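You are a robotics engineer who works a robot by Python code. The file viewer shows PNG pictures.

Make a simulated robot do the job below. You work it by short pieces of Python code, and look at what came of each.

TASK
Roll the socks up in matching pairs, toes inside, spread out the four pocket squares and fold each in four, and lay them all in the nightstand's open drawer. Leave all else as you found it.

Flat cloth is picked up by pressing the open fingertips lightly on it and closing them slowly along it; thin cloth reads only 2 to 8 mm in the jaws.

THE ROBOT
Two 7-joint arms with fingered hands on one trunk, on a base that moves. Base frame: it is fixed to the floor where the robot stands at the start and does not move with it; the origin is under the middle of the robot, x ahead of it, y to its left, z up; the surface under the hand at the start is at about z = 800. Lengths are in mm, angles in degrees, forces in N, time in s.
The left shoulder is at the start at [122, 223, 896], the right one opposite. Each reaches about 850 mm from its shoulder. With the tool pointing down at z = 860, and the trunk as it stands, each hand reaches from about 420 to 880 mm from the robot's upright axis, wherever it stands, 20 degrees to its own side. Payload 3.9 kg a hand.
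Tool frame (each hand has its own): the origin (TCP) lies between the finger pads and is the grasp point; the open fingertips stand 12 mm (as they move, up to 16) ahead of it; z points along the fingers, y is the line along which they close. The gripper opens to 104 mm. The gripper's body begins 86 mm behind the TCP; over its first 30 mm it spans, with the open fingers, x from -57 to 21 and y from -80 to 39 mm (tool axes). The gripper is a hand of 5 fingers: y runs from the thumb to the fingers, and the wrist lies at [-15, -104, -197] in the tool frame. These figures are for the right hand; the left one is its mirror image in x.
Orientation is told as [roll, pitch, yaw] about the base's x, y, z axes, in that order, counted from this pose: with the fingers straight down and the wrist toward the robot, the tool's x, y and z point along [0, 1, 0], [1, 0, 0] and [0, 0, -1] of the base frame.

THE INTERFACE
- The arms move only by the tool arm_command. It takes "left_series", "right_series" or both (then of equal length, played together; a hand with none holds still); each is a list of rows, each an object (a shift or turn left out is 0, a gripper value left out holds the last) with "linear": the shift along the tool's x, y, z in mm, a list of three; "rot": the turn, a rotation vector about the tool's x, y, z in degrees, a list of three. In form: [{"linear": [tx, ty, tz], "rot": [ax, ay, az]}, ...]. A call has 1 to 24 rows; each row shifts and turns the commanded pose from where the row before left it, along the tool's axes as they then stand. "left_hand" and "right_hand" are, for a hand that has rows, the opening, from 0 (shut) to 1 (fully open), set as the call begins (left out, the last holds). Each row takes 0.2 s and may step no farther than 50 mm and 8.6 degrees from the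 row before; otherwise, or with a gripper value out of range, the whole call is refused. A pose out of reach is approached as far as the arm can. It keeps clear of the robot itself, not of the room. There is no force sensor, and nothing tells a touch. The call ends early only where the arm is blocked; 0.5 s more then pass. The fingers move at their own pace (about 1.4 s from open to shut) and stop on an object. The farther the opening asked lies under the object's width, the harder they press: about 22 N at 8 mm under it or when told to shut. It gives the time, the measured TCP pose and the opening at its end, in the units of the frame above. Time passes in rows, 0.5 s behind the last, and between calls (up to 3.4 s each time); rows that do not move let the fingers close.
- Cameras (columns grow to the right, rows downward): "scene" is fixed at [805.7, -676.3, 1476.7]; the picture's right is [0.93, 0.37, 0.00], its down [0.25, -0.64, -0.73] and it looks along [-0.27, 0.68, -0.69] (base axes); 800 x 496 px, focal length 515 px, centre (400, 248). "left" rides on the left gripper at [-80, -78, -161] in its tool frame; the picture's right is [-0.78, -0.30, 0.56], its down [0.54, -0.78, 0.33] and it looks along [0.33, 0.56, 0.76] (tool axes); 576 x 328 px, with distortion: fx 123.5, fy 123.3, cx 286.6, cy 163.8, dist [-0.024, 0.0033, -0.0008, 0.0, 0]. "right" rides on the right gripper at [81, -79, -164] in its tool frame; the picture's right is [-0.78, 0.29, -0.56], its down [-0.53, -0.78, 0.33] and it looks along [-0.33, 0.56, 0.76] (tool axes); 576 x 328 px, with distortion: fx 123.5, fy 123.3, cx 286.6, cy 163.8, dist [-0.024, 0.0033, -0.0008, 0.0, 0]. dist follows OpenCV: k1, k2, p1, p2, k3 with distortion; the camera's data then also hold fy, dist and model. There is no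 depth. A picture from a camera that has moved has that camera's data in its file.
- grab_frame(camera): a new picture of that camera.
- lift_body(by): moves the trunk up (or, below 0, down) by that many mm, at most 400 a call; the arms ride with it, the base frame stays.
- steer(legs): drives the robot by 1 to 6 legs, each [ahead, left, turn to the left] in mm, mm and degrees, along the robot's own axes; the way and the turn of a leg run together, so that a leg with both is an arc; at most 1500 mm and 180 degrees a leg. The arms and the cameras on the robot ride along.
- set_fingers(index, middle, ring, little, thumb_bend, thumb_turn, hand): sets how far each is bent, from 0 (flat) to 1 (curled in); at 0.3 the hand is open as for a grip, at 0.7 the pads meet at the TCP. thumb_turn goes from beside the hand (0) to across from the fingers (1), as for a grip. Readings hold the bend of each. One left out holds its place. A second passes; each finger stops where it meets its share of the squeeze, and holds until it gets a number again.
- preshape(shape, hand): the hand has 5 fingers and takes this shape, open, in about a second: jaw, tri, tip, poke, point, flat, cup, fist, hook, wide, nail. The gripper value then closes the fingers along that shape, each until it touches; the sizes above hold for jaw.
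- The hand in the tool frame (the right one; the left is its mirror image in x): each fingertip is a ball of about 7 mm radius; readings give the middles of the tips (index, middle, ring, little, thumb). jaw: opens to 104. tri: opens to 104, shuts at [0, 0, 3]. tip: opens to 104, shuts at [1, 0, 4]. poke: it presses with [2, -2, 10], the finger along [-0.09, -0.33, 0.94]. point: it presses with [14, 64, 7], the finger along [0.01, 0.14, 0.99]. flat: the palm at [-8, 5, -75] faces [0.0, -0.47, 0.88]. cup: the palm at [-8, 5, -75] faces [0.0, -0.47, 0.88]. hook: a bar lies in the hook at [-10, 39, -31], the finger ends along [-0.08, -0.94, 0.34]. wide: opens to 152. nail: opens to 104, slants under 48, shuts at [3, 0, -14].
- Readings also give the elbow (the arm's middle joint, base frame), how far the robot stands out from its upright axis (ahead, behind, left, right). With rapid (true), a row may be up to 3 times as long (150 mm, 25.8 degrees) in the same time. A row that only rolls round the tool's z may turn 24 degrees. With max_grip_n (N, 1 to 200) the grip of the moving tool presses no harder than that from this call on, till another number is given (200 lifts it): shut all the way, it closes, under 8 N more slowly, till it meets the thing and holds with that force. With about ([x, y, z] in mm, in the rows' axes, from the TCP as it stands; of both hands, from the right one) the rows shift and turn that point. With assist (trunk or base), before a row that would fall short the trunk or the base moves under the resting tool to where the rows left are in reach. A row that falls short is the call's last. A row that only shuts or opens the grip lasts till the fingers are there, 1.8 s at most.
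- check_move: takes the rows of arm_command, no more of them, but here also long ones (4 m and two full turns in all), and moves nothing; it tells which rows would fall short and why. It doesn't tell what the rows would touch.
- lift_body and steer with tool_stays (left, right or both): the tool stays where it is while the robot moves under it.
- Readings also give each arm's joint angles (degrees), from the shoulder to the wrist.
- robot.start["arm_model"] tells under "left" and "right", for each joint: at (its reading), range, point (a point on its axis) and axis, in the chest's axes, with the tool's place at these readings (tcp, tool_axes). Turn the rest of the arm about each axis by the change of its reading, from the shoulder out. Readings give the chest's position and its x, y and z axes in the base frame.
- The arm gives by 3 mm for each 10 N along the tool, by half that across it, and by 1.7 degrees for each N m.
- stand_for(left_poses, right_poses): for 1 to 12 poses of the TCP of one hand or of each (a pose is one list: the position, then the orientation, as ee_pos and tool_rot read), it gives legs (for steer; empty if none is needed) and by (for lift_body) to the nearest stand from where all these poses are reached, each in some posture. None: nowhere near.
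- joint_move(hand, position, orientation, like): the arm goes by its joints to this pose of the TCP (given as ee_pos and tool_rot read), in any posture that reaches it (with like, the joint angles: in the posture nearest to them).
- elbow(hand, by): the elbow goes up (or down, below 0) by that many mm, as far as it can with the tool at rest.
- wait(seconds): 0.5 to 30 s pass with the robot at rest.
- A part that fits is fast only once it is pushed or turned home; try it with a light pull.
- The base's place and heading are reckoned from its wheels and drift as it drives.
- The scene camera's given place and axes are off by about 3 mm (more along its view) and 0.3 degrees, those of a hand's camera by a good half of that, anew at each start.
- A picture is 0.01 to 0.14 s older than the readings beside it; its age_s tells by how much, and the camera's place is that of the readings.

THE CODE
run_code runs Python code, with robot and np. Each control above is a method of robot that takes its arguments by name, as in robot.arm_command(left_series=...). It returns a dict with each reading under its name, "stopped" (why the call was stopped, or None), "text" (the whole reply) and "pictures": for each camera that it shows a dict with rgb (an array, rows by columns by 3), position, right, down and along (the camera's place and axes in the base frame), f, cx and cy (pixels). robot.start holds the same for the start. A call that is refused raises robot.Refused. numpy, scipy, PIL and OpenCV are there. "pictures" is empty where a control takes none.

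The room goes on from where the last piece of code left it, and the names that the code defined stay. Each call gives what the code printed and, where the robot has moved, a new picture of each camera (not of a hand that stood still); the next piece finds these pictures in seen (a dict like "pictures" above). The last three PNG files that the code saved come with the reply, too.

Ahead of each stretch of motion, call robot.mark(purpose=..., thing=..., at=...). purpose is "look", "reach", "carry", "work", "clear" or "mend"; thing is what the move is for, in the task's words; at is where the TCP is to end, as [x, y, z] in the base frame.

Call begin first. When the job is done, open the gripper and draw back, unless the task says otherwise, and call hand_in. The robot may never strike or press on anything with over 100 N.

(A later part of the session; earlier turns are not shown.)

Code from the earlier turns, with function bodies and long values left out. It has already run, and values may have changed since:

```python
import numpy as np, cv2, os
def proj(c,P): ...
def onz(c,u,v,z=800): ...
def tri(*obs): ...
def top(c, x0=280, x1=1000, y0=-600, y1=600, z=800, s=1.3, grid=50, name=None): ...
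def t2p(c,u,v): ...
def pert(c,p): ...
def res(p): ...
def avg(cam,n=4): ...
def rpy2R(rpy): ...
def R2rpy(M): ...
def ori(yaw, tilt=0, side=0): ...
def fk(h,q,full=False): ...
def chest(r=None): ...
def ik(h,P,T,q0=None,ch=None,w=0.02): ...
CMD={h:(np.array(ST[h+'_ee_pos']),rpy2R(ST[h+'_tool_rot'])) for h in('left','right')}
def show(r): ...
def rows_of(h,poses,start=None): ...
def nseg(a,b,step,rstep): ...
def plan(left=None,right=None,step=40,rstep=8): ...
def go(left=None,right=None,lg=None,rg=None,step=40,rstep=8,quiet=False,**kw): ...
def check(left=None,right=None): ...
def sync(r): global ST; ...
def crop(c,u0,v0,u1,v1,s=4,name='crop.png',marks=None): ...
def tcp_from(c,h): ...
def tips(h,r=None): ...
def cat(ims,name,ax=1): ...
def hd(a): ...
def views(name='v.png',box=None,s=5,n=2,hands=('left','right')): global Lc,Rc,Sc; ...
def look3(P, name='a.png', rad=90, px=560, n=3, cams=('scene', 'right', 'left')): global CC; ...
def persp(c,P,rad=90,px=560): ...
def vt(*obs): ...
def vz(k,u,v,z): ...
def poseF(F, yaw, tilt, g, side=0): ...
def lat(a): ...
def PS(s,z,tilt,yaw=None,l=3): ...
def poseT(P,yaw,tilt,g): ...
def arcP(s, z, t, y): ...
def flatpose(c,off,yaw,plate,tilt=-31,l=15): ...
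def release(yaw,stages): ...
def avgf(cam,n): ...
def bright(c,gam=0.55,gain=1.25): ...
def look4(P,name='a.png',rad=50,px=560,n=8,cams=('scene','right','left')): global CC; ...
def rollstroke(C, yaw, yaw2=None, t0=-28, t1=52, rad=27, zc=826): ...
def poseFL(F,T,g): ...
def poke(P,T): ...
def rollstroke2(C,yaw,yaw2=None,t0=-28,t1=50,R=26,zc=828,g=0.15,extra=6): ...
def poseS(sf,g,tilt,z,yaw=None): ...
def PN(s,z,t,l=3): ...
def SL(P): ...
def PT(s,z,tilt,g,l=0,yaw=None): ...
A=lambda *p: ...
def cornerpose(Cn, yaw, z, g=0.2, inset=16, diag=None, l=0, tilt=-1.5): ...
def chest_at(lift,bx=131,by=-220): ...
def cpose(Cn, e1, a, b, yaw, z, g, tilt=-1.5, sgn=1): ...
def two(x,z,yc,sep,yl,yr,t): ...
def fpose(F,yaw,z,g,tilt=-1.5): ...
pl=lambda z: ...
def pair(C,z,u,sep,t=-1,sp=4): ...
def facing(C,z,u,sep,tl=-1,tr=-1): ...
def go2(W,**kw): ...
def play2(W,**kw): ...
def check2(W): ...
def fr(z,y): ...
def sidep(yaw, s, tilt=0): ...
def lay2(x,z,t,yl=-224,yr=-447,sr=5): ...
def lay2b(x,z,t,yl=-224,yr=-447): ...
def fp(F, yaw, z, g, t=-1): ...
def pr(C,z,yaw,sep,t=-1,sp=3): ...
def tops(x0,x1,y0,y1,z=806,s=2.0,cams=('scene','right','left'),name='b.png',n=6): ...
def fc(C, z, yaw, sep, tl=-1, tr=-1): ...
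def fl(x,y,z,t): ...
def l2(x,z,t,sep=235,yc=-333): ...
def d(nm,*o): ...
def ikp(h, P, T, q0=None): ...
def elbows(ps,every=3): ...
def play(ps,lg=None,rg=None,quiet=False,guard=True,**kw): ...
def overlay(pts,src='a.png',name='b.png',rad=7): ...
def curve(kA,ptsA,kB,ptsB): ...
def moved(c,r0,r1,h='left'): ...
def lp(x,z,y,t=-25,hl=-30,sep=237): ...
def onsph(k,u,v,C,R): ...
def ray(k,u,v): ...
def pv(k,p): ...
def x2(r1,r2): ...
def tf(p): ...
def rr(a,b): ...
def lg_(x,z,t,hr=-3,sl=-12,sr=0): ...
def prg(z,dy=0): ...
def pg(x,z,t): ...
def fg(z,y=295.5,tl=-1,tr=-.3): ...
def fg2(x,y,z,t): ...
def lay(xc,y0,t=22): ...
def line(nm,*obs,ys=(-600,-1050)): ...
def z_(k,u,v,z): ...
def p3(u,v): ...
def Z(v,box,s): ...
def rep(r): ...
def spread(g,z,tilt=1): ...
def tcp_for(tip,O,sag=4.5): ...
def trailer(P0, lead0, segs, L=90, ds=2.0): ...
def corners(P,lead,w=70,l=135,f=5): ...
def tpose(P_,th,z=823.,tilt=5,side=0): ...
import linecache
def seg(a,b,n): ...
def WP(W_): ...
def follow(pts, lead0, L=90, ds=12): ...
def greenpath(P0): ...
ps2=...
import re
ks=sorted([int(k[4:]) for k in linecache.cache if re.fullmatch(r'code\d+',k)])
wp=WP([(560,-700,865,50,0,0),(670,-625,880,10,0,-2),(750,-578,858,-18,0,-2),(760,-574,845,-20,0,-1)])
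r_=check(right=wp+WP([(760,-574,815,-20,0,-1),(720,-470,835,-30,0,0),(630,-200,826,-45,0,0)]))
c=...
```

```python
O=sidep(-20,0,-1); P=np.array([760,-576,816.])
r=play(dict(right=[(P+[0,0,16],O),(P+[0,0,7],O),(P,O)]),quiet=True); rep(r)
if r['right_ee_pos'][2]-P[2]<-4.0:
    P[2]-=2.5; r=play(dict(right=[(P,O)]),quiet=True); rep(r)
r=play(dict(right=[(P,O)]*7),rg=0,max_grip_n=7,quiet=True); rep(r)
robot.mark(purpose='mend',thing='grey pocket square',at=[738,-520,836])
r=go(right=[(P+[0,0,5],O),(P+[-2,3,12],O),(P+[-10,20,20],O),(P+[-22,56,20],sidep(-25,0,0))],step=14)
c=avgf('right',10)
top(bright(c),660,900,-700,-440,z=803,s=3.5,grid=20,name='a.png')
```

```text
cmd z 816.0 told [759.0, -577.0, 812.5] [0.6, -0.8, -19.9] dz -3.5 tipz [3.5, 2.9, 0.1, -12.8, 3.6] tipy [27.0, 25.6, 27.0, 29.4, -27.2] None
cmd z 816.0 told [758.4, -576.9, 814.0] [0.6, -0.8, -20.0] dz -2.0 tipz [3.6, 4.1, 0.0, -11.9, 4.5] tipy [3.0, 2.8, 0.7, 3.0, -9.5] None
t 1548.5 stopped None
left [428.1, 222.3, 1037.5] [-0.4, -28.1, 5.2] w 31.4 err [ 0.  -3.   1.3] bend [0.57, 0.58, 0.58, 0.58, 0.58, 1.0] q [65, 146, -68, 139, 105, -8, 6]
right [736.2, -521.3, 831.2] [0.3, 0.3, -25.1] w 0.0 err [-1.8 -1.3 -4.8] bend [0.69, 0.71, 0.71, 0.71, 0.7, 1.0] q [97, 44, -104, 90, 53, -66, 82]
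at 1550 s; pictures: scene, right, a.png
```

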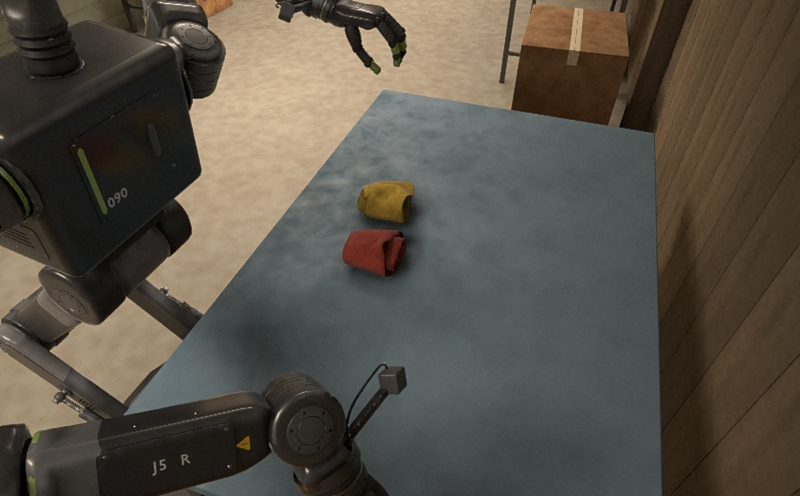

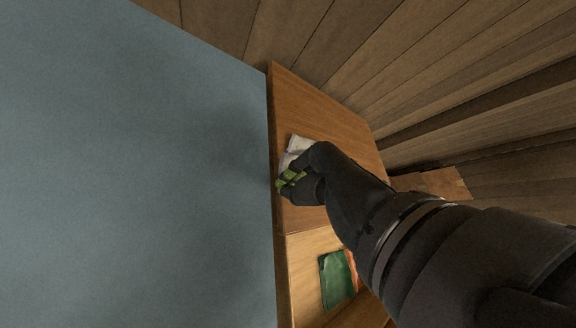

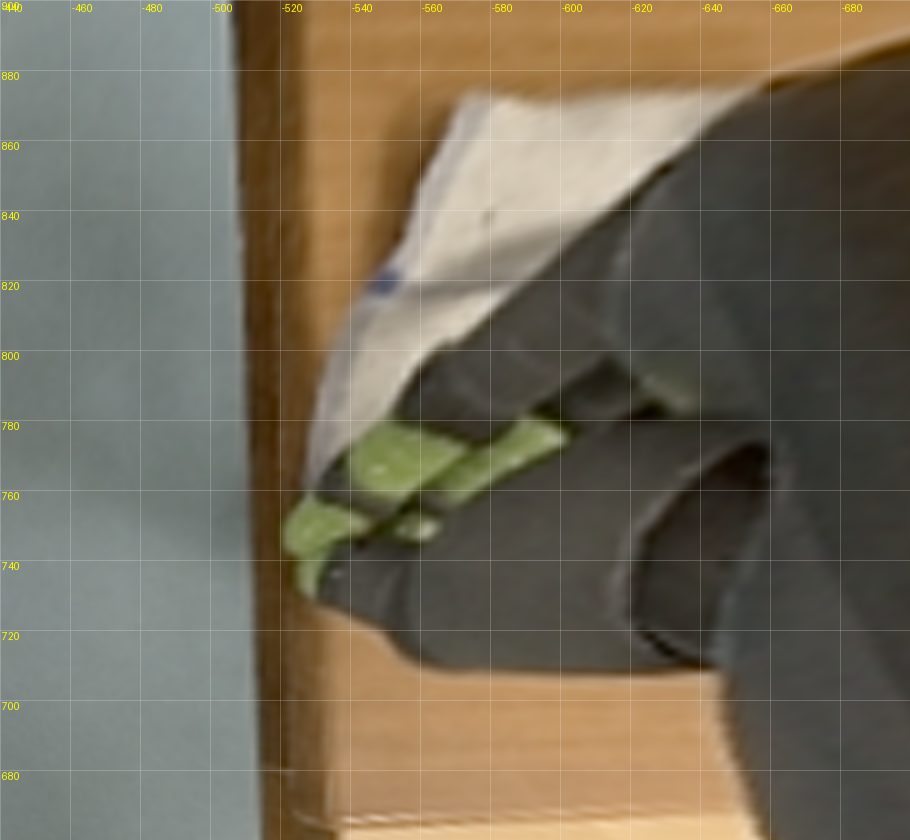

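```python
robot.mark(purpose='mend',thing='grey pocket square: new pinch after a miss',at=[742,-572,842])
r=go(right=WP([(740,-540,846,-22,0,-3),(742,-572,844,-20,0,-4)]),rg=0.42,step=14)
c=avgf('right',12)
top(bright(c),660,900,-740,-490,z=801,s=4,grid=20,name='a.png'); print(tips('right').round(0),c['position'])
```

```text
t 1551.3 stopped None
left [428.0, 222.0, 1037.6] [-0.4, -28.1, 5.2] w 31.4 err [-0.1 -3.3  1.4] bend [0.57, 0.58, 0.58, 0.58, 0.58, 1.0] q [65, 146, -68, 139, 105, -9, 6]
right [740.6, -573.2, 839.4] [0.2, -3.9, -20.1] w 43.6 err [-1.4 -1.2 -4.6] bend [0.53, 0.53, 0.53, 0.53, 0.53, 1.0] q [98, 52, -106, 91, 50, -58, 75]
[[ 769. -578.  838.]
 [ 765. -594.  836.]
 [ 759. -610.  841.]
 [ 754. -623.  854.]
 [ 713. -564.  835.]] [ 682.8 -467.1  997.3]
at 1551 s; pictures: scene, right, a.png
```

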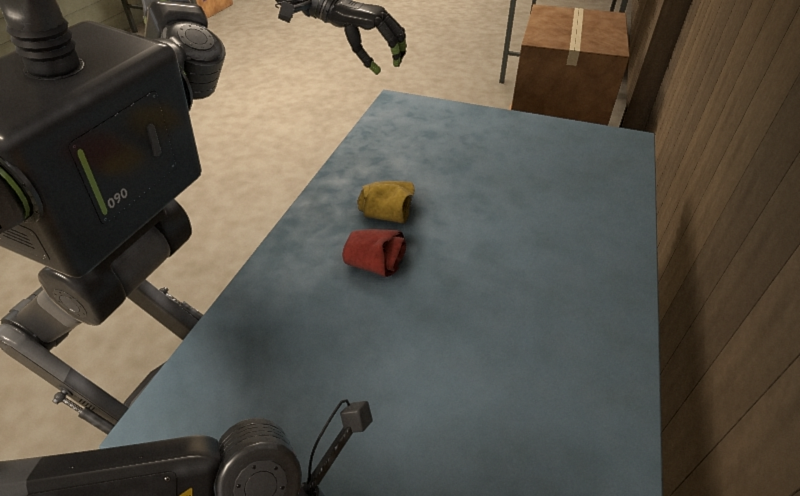

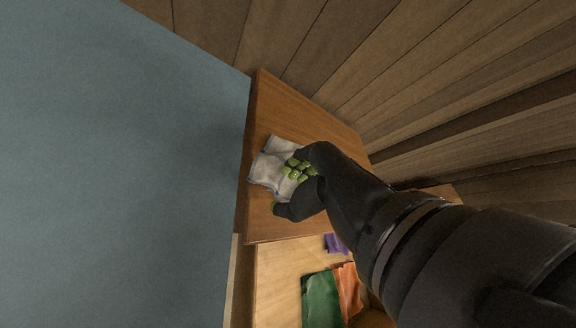

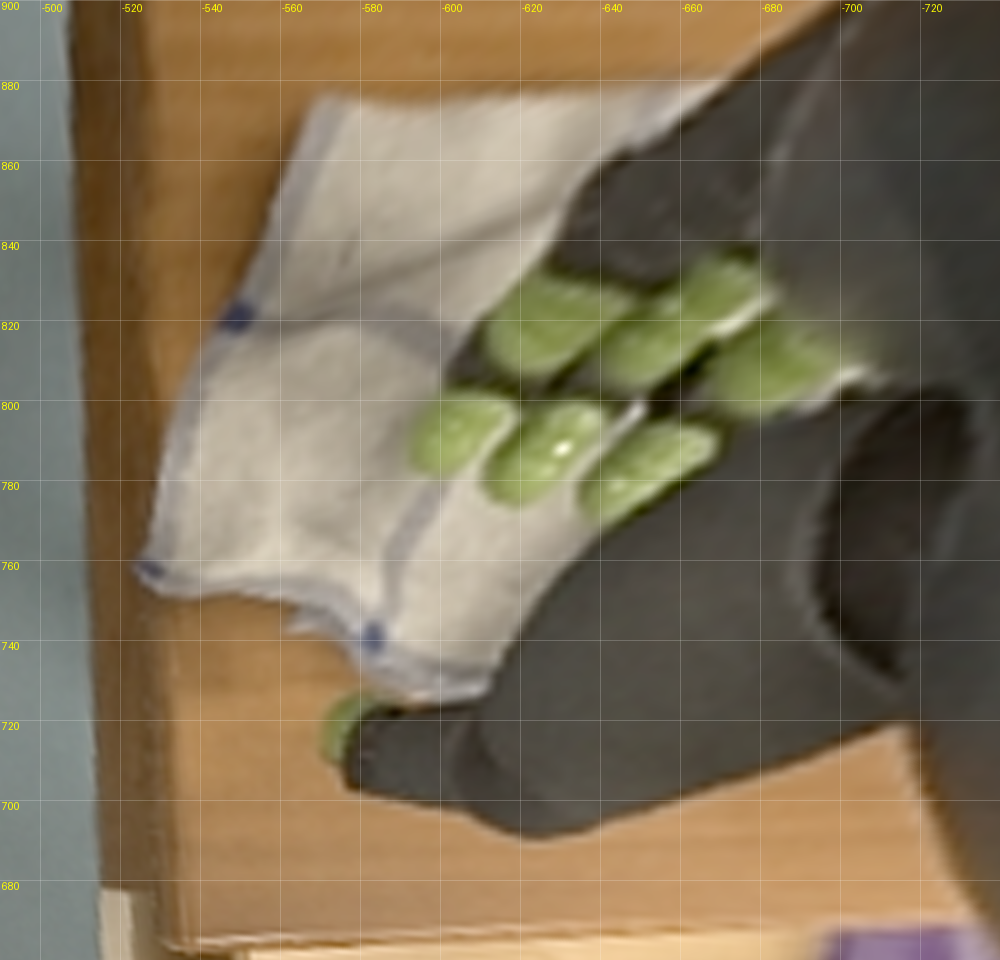

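```python
O=sidep(-20,0,-4); P=np.array([751,-579,813.5])
r=play(dict(right=[(P+[-3,2,17],O),(P+[0,0,7],O),(P,O)]),quiet=True); rep(r)
r=play(dict(right=[(P,O)]*8),rg=0,max_grip_n=7,quiet=True); rep(r)
r=go(right=[(P+[0,0,5],O),(P+[-1,2,12],O),(P+[-5,10,21],O),(P+[-10,24,24],sidep(-23,0,-1))],step=14)
c=avgf('right',10)
top(bright(c),660,900,-720,-470,z=803,s=3.5,grid=20,name='a.png')
```

```text
cmd z 813.5 told [749.3, -579.7, 814.1] [0.4, -3.8, -20.1] dz 0.6 tipz [3.7, 5.0, 0.0, -12.3, 2.8] tipy [28.4, 29.3, 29.8, 30.7, -29.9] None
cmd z 813.5 told [749.5, -578.6, 813.4] [0.6, -3.9, -20.0] dz -0.1 tipz [3.5, 4.3, 0.7, -11.4, 3.3] tipy [3.2, -2.1, -0.1, 2.5, -5.4] None
t 1557.3 stopped None
left [428.0, 222.1, 1037.8] [-0.4, -28.1, 5.2] w 31.4 err [-0.1 -3.2  1.6] bend [0.57, 0.58, 0.58, 0.58, 0.58, 1.0] q [65, 146, -68, 139, 105, -9, 6]
right [738.7, -556.5, 832.4] [0.1, -0.8, -23.0] w 0.0 err [-2.3 -1.5 -5.1] bend [0.69, 0.71, 0.71, 0.71, 0.7, 1.0] q [96, 49, -104, 89, 53, -63, 76]
at 1558 s; pictures: scene, right, a.png
```

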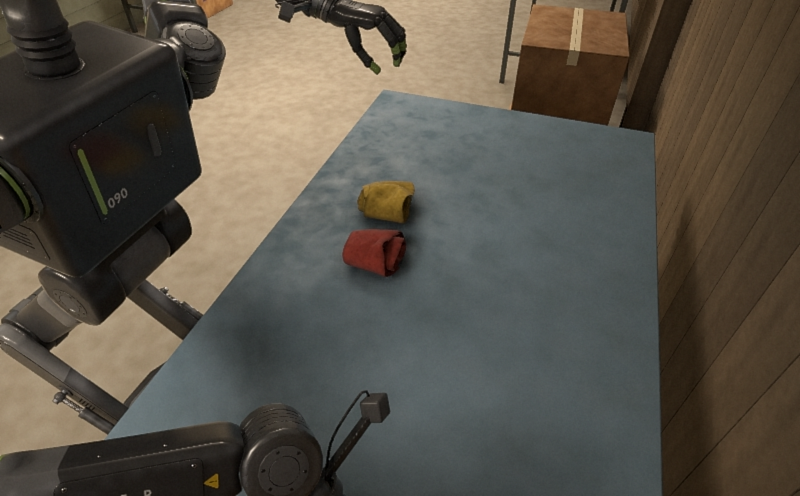

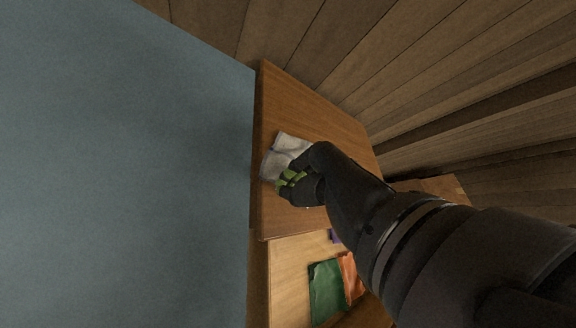

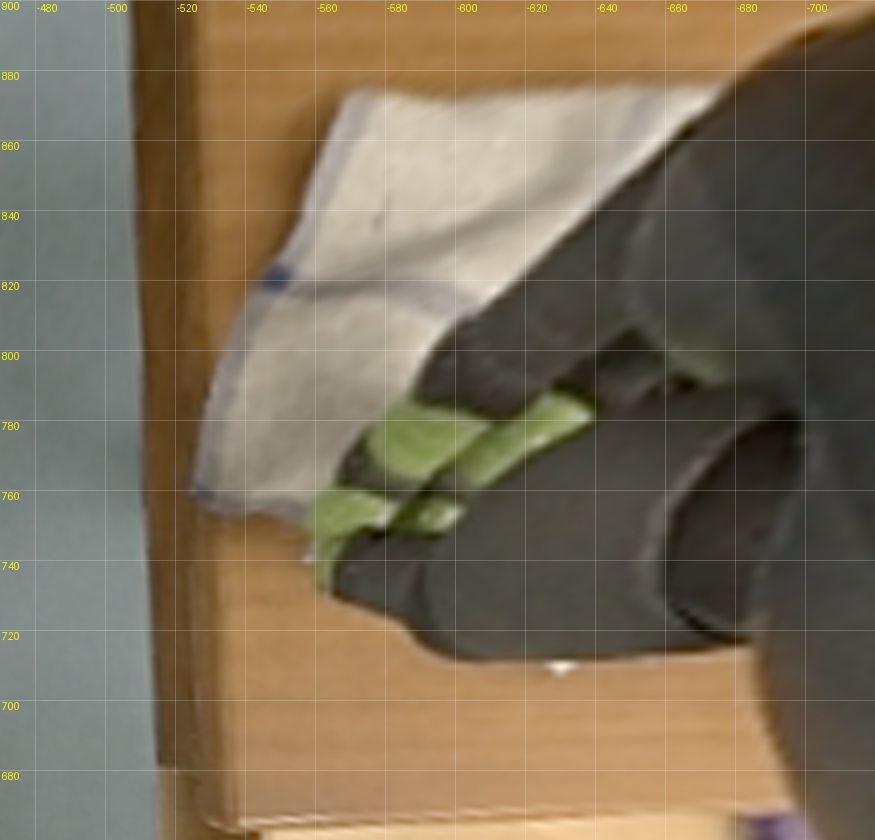

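```python
O=sidep(-20,0,-0.5); P=np.array([783,-584,814.3])
robot.mark(purpose='mend',thing='grey pocket square: new pinch after a miss',at=P.tolist())
r=go(right=[(np.array([765,-575,846.]),O),(P+[0,0,24],O),(P+[0,0,12],O),(P+[0,0,5],O),(P,O)],rg=0.47,step=20,quiet=True); rep(r)
r=play(dict(right=[(P,O)]*9),rg=0,max_grip_n=7,quiet=True); rep(r)
r=go(right=[(P+[0,0,5],O),(P+[-1,2,12],O),(P+[-5,10,21],O),(P+[-10,24,24],sidep(-23,0,-1))],step=14)
c=avgf('right',10)
top(bright(c),660,900,-720,-470,z=803,s=3.5,grid=20,name='a.png')
```

```text
cmd z 814.3 told [782.2, -585.1, 813.4] [0.4, -0.7, -20.2] dz -0.9 tipz [3.9, 4.1, 0.1, -12.0, 2.8] tipy [32.0, 30.5, 32.1, 34.6, -31.8] None
cmd z 814.3 told [783.2, -584.4, 814.6] [0.5, -0.8, -20.1] dz 0.3 tipz [5.4, 5.2, -0.8, -12.0, 4.3] tipy [5.3, 5.0, -0.3, 3.9, -11.2] None
t 1563.8 stopped None
left [428.2, 222.2, 1037.7] [-0.4, -28.1, 5.2] w 31.4 err [ 0.1 -3.1  1.5] bend [0.57, 0.58, 0.58, 0.58, 0.58, 1.0] q [66, 146, -68, 139, 105, -9, 5]
right [771.6, -561.7, 834.2] [0.3, -0.6, -23.0] w 0.0 err [-1.4 -1.7 -4.1] bend [0.69, 0.71, 0.72, 0.72, 0.7, 1.0] q [97, 44, -105, 80, 57, -59, 71]
at 1564 s; pictures: scene, right, a.png
```

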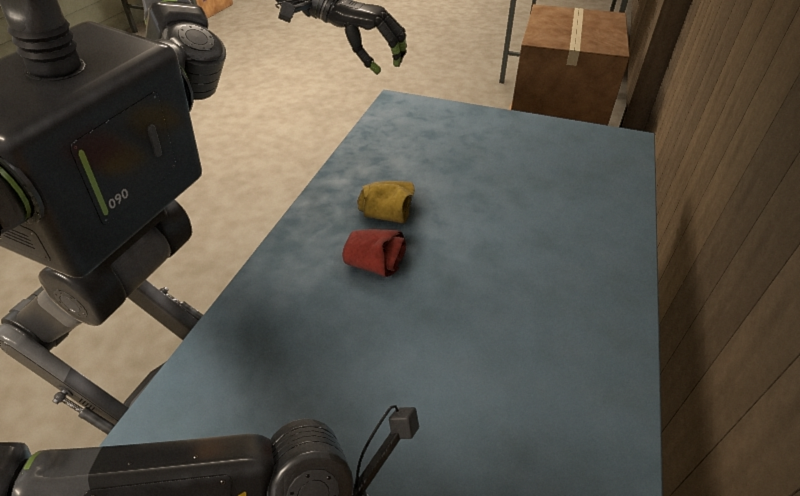

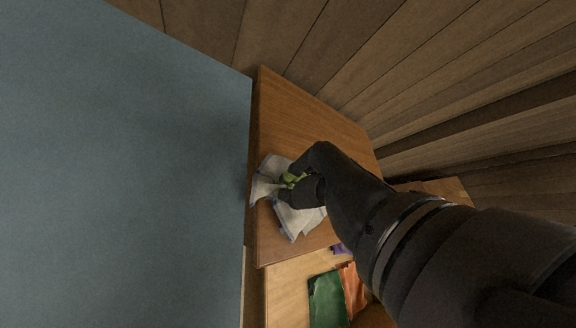

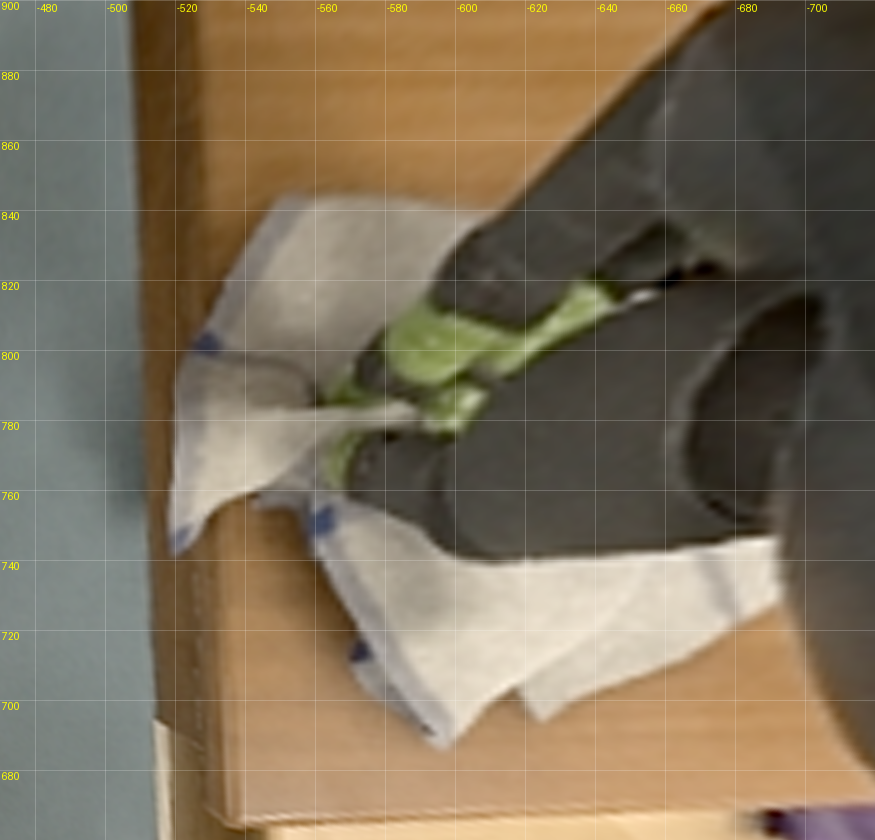

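```python
robot.mark(purpose='mend',thing='grey pocket square',at=[655,-215,830])
wp=WP([(768,-535,856,-24,0,0),(752,-470,858,-27,0,0),(715,-370,846,-32,0,0),(680,-280,836,-35,0,0),(655,-215,829,-35,0,0)])
r_=check(right=wp)
if 'every row' in r_['text']:
    r=go(right=wp,step=22)
    P,O=CMD['right']
    robot.mark(purpose='clear',thing='grey pocket square',at=[690,-240,905])
    r=go(right=[(P+[0,0,1],O),(P+[0,0,3],O),(P+[0,0,8],O),(P+[0,0,18],O),(P+[2,-2,38],O),(np.array([675,-235,895.]),sidep(-12,0,0)),(np.array([690,-240,905.]),sidep(25,0,0))],rg=0.42,step=30)
    c=avgf('right',12); s=avgf('scene',8)
    top(bright(c),520,800,-420,-120,z=804,s=3.2,grid=20,name='a.png')
    top(bright(s),520,800,-420,-120,z=804,s=3.2,grid=20,name='b.png')
```

```text
every row is in reach
right fingertips at the last pose, as now bent (base frame): [[659.0, -213.0, 823.0], [649.0, -227.0, 823.0], [638.0, -238.0, 827.0], [631.0, -252.0, 840.0], [644.0, -211.0, 823.0]]
t 1568.3 stopped None
left [428.0, 222.7, 1037.5] [-0.4, -28.1, 5.2] w 31.4 err [-0.1 -2.6  1.3] bend [0.57, 0.58, 0.58, 0.58, 0.58, 1.0] q [65, 146, -68, 139, 105, -8, 6]
right [653.9, -216.2, 826.6] [0.4, 0.4, -35.0] w 0.0 err [-1.1 -1.2 -2.4] bend [0.69, 0.71, 0.72, 0.72, 0.7, 1.0] q [94, 2, -102, 84, 57, -95, 118]
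t 1572.2 stopped None
left [428.2, 222.8, 1037.3] [-0.5, -28.1, 5.3] w 31.4 err [ 0.1 -2.5  1.1] bend [0.57, 0.58, 0.58, 0.58, 0.58, 1.0] q [66, 146, -68, 139, 105, -9, 5]
right [689.0, -243.0, 902.1] [0.4, -0.2, 25.1] w 43.2 err [-1.  -3.  -2.9] bend [0.53, 0.53, 0.53, 0.53, 0.54, 1.0] q [100, 23, -96, 93, 65, -60, 53]
at 1572 s; pictures: scene, right, a.png, b.png
```

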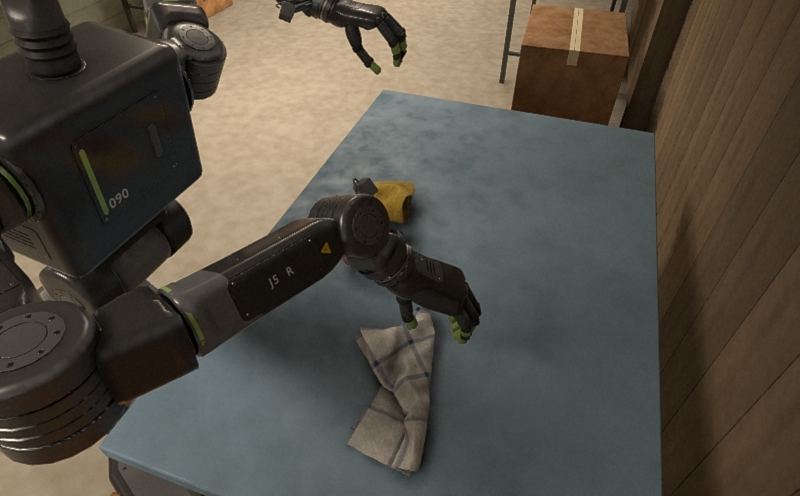

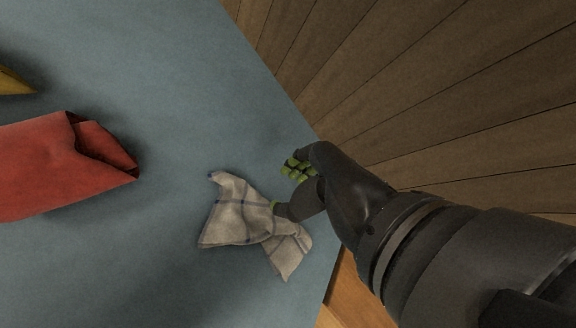

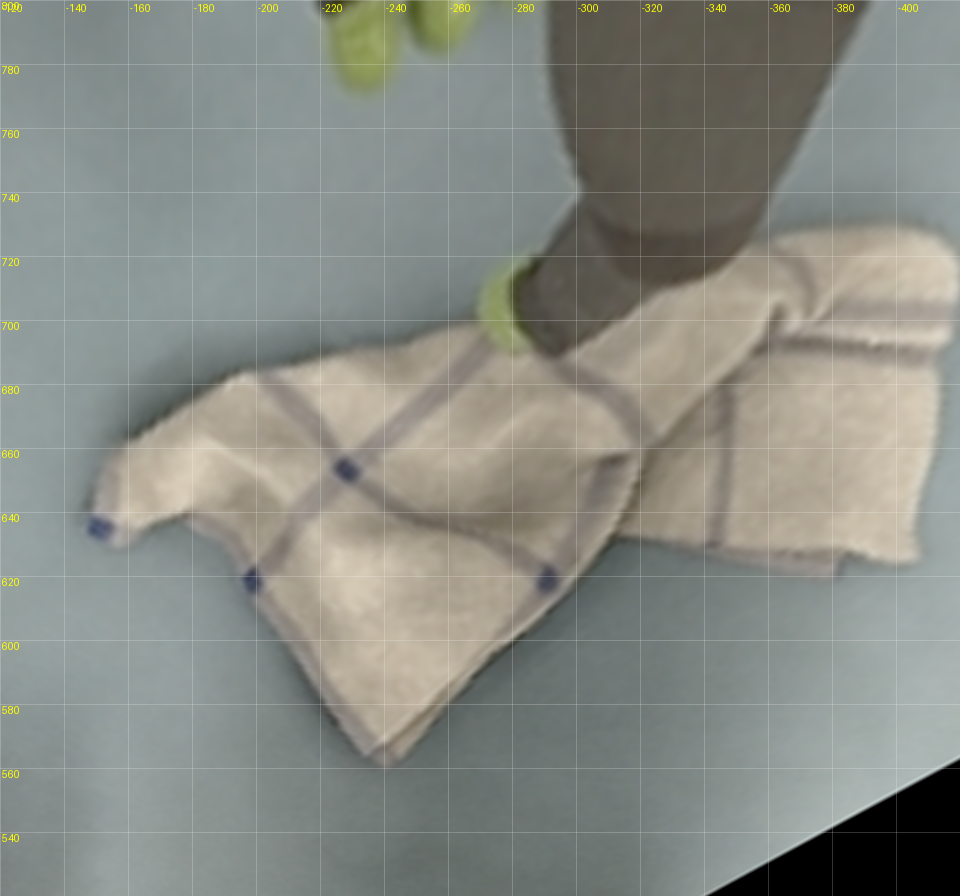

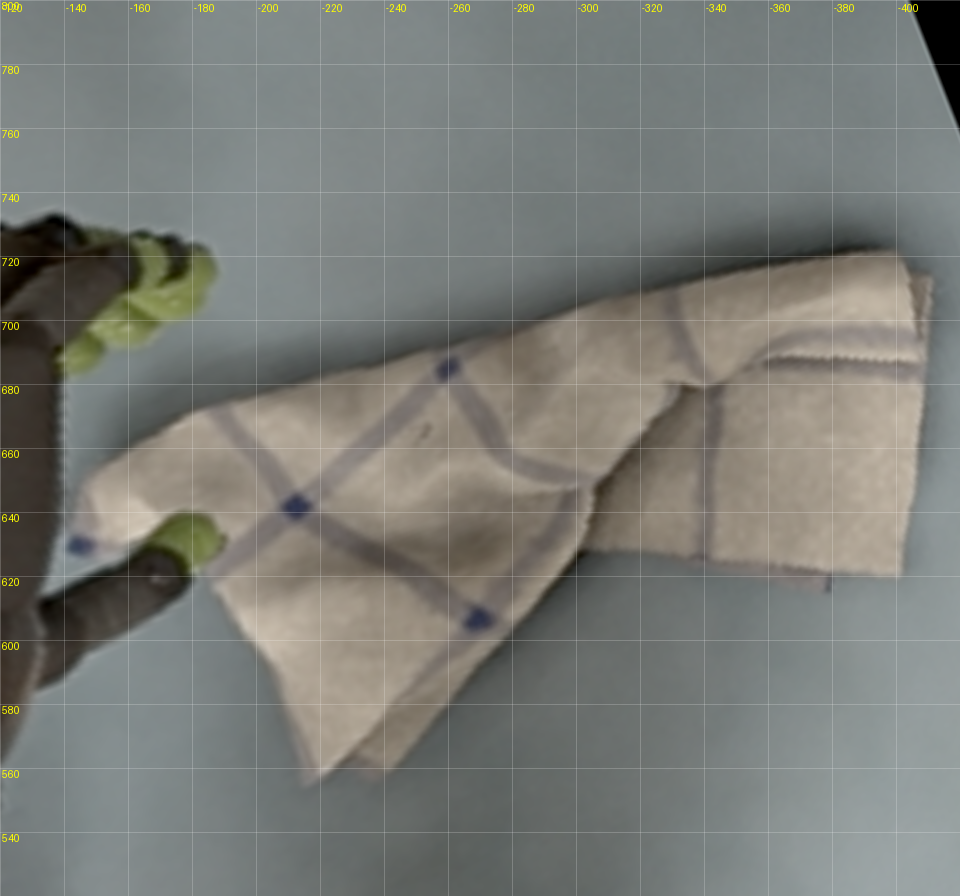

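```python
robot.mark(purpose='reach',thing='corner of grey pocket square',at=[643,-158,848])
r=go(right=WP([(660,-190,875,20,0,0),(643,-158,848,15,0,0)]),rg=0.42,step=30)
c=avgf('right',14); s=avgf('scene',8)
top(bright(c),570,720,-270,-110,z=806,s=6,grid=10,name='a.png')
persp(bright(c),np.array([635,-185,806.]),70,900).save('b.png'); print(tips('right').round(0),c['position'])
```

```text
t 1573.6 stopped None
left [428.0, 222.9, 1037.4] [-0.5, -28.1, 5.3] w 31.4 err [-0.1 -2.4  1.2] bend [0.57, 0.58, 0.58, 0.58, 0.58, 1.0] q [65, 146, -68, 139, 105, -8, 6]
right [640.9, -160.0, 846.6] [0.3, 0.0, 15.1] w 43.2 err [-2.1 -2.  -1.4] bend [0.53, 0.53, 0.53, 0.53, 0.54, 1.0] q [95, 9, -100, 93, 52, -69, 79]
[[ 666. -147.  842.]
 [ 672. -163.  842.]
 [ 676. -178.  847.]
 [ 682. -193.  858.]
 [ 612. -168.  843.]] [ 543.9 -103.6 1009.6]
at 1574 s; pictures: scene, right, a.png, b.png
```

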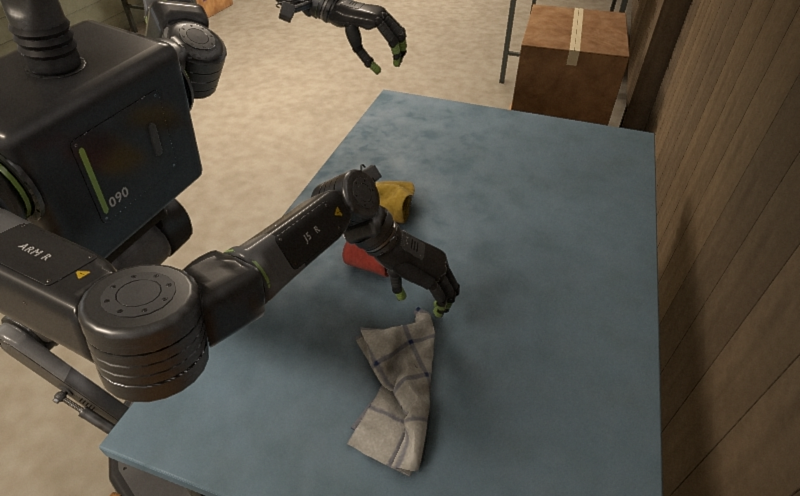

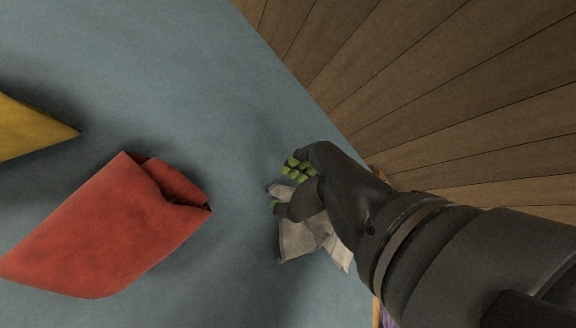

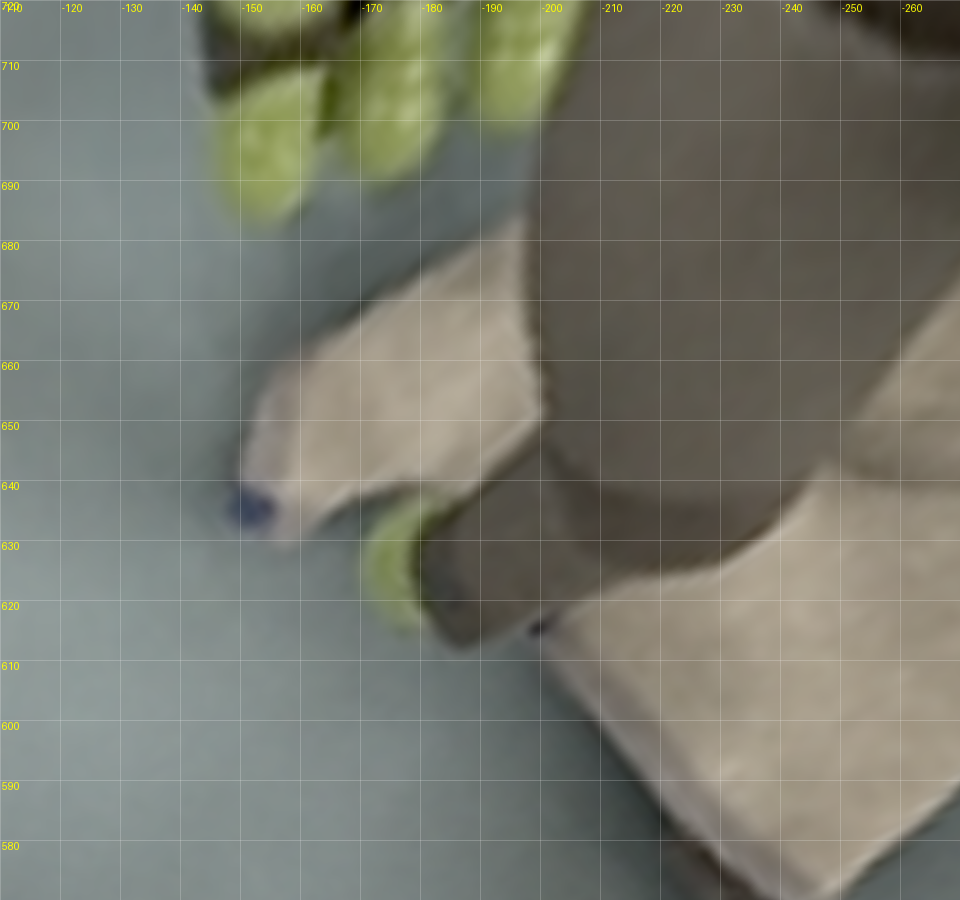

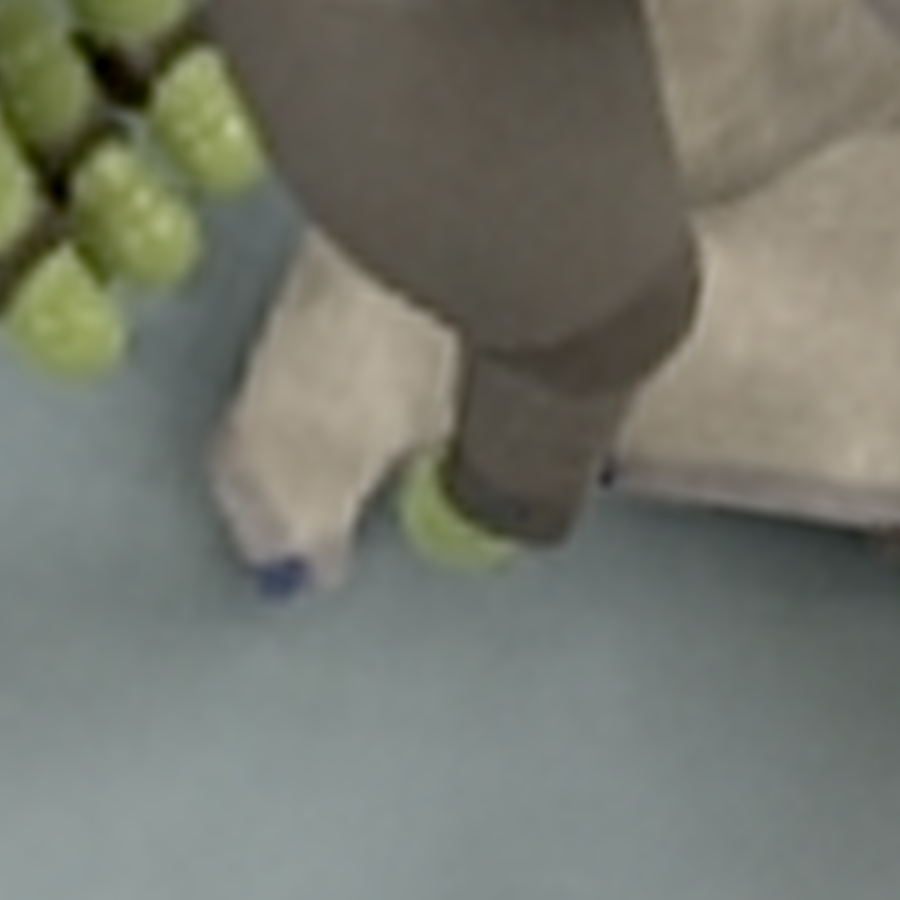

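```python
O=sidep(18,0,-0.5); P=np.array([648,-160,812.])
robot.mark(purpose='reach',thing='corner of grey pocket square',at=P.tolist())
r=play(dict(right=[(P+[-2,0,22],O),(P+[0,0,12],O),(P+[0,0,5],O),(P,O)]),quiet=True); rep(r)
r=play(dict(right=[(P,O)]*8),rg=0,max_grip_n=7,quiet=True); rep(r)
robot.mark(purpose='work',thing='spread grey pocket square',at=[640,-255,885])
r=go(right=[(P+[0,0,5],O),(P+[0,-2,13],O),(P+[0,-10,30],O),(P+[-2,-40,58],O),(P+[-8,-95,73],sidep(22,0,0))],step=18)
c=avgf('right',10); s=avgf('scene',8)
top(bright(c),520,800,-420,-120,z=804,s=3,grid=20,name='a.png')
look4(np.array([640,-240,830.]),'b.png',rad=120,px=750,n=6,cams=('scene','right'))
```

```text
cmd z 812.0 told [646.2, -161.4, 812.3] [0.3, -0.4, 18.2] dz 0.3 tipz [4.2, 4.2, -0.9, -11.9, 3.2] tipy [28.2, 29.6, 29.1, 30.6, -30.3] None
cmd z 812.0 told [645.2, -161.3, 813.3] [0.3, -0.3, 18.3] dz 1.3 tipz [4.2, 4.4, 0.8, -11.6, 3.7] tipy [2.1, 0.4, -1.1, 2.0, -10.9] None
t 1579.5 stopped None
left [427.9, 222.4, 1037.5] [-0.4, -28.1, 5.2] w 31.4 err [-0.2 -2.9  1.3] bend [0.57, 0.58, 0.58, 0.58, 0.58, 1.0] q [65, 146, -68, 139, 105, -8, 6]
right [638.4, -257.3, 882.9] [0.5, -0.1, 21.7] w 0.0 err [-1.6 -2.3 -2.1] bend [0.7, 0.71, 0.72, 0.72, 0.7, 1.0] q [100, 27, -99, 106, 58, -63, 67]
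at 1580 s; pictures: scene, right, a.png, b.png
```

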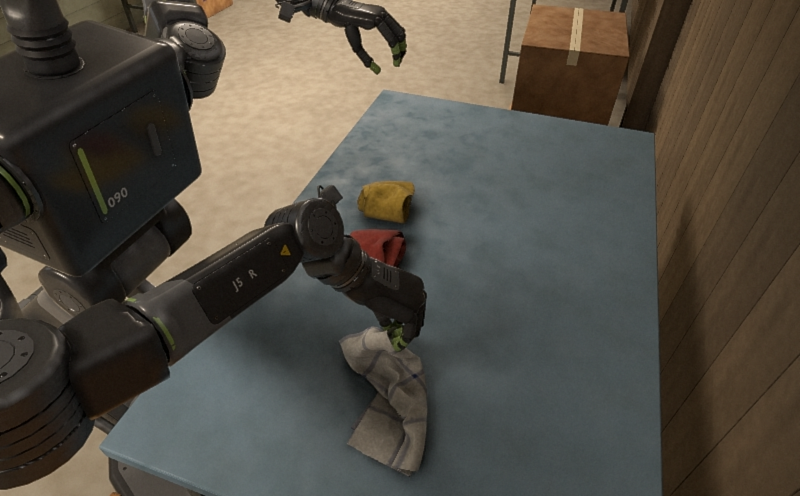

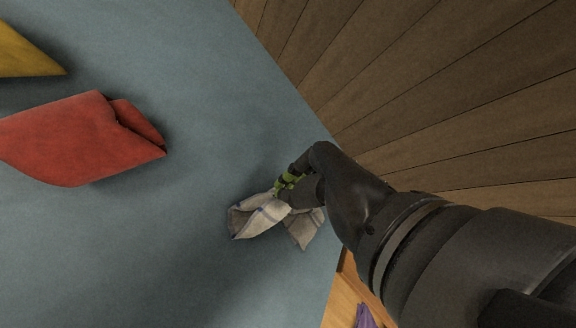

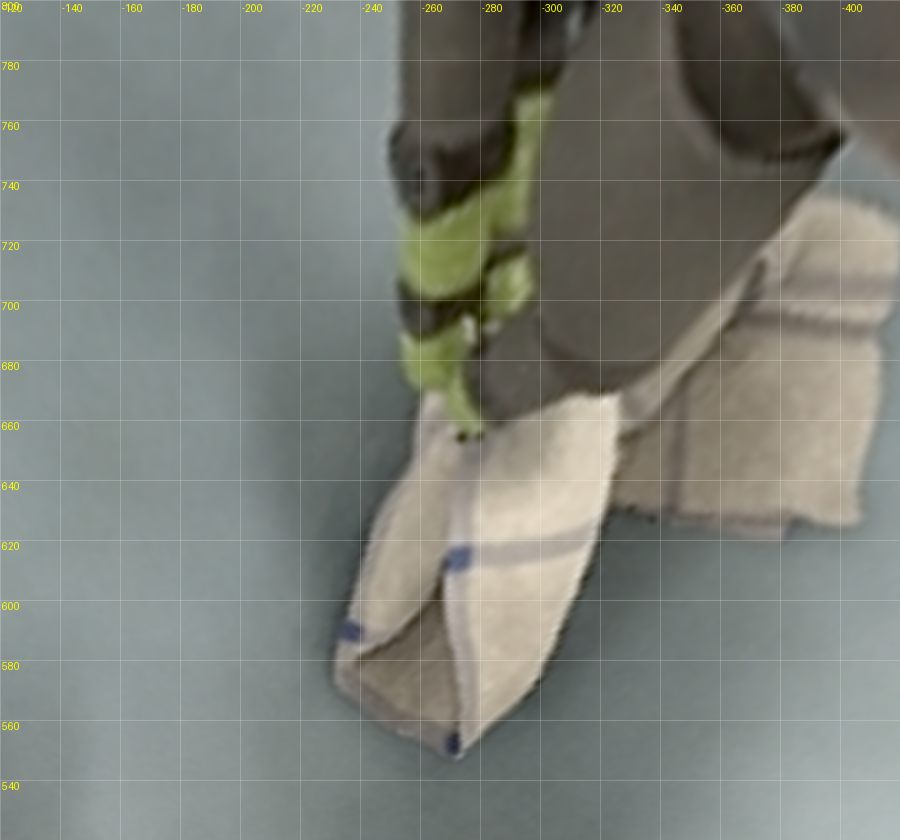

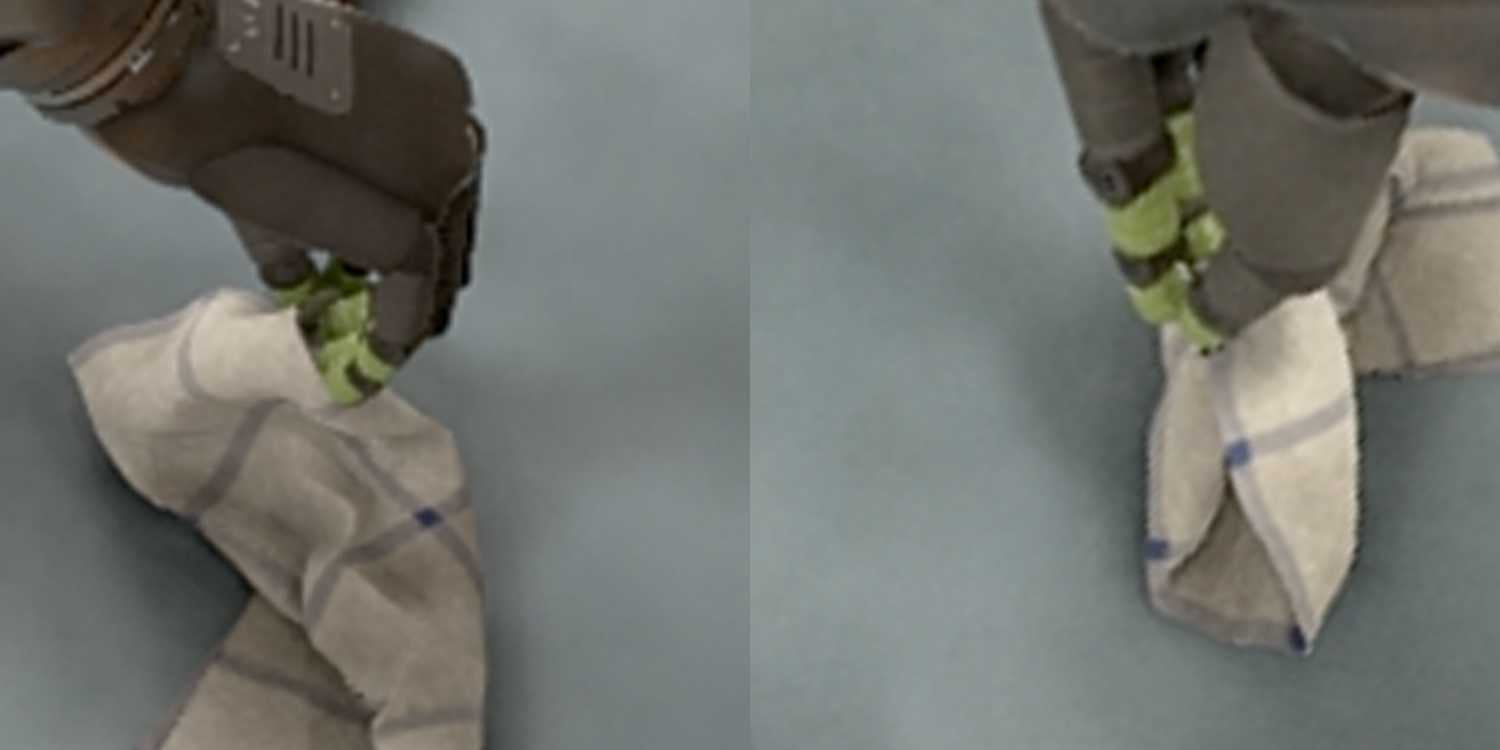

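```python
robot.mark(purpose='work',thing='grey pocket square',at=[735,-168,826])
r=go(right=WP([(665,-215,876,20,0,0),(705,-182,850,12,0,0),(738,-166,827,5,0,0)]),step=18)
P,O=CMD['right']
robot.mark(purpose='clear',thing='grey pocket square',at=[715,-330,900])
r=go(right=[(P+[1,1,1],O),(P+[3,2,3],O),(P+[6,4,8],O),(P+[9,5,18],O),(P+[10,2,38],O),(np.array([745,-200,890.]),sidep(4,0,0)),(np.array([730,-300,900.]),sidep(2,0,0)),(np.array([716,-385,890.]),sidep(0,0,0))],rg=0.42,step=36)
c=avgf('right',12); s=avgf('scene',8)
top(bright(c),540,820,-450,-110,z=808,s=3,grid=20,name='a.png')
top(bright(s),540,820,-450,-110,z=808,s=3,grid=20,name='b.png'); print(c['position'])
```

```text
t 1582.0 stopped None
left [428.3, 223.0, 1037.3] [-0.4, -28.1, 5.3] w 31.4 err [ 0.2 -2.3  1.1] bend [0.57, 0.58, 0.58, 0.58, 0.58, 1.0] q [65, 146, -68, 139, 105, -8, 6]
right [736.0, -167.8, 824.8] [0.1, 0.4, 5.2] w 0.0 err [-2.  -1.8 -2.2] bend [0.7, 0.71, 0.72, 0.72, 0.7, 1.0] q [93, 2, -100, 68, 56, -64, 72]
t 1585.1 stopped None
left [428.1, 222.5, 1037.5] [-0.4, -28.1, 5.3] w 31.4 err [ 0.  -2.8  1.3] bend [0.57, 0.58, 0.58, 0.58, 0.58, 1.0] q [66, 146, -68, 139, 105, -9, 5]
right [714.5, -387.6, 886.2] [0.3, 0.1, 0.3] w 43.2 err [-1.5 -2.6 -3.8] bend [0.53, 0.53, 0.53, 0.53, 0.53, 1.0] q [101, 37, -100, 97, 59, -65, 68]
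[ 634.9 -308.1 1049.6]
at 1585 s; pictures: scene, right, a.png, b.png
```

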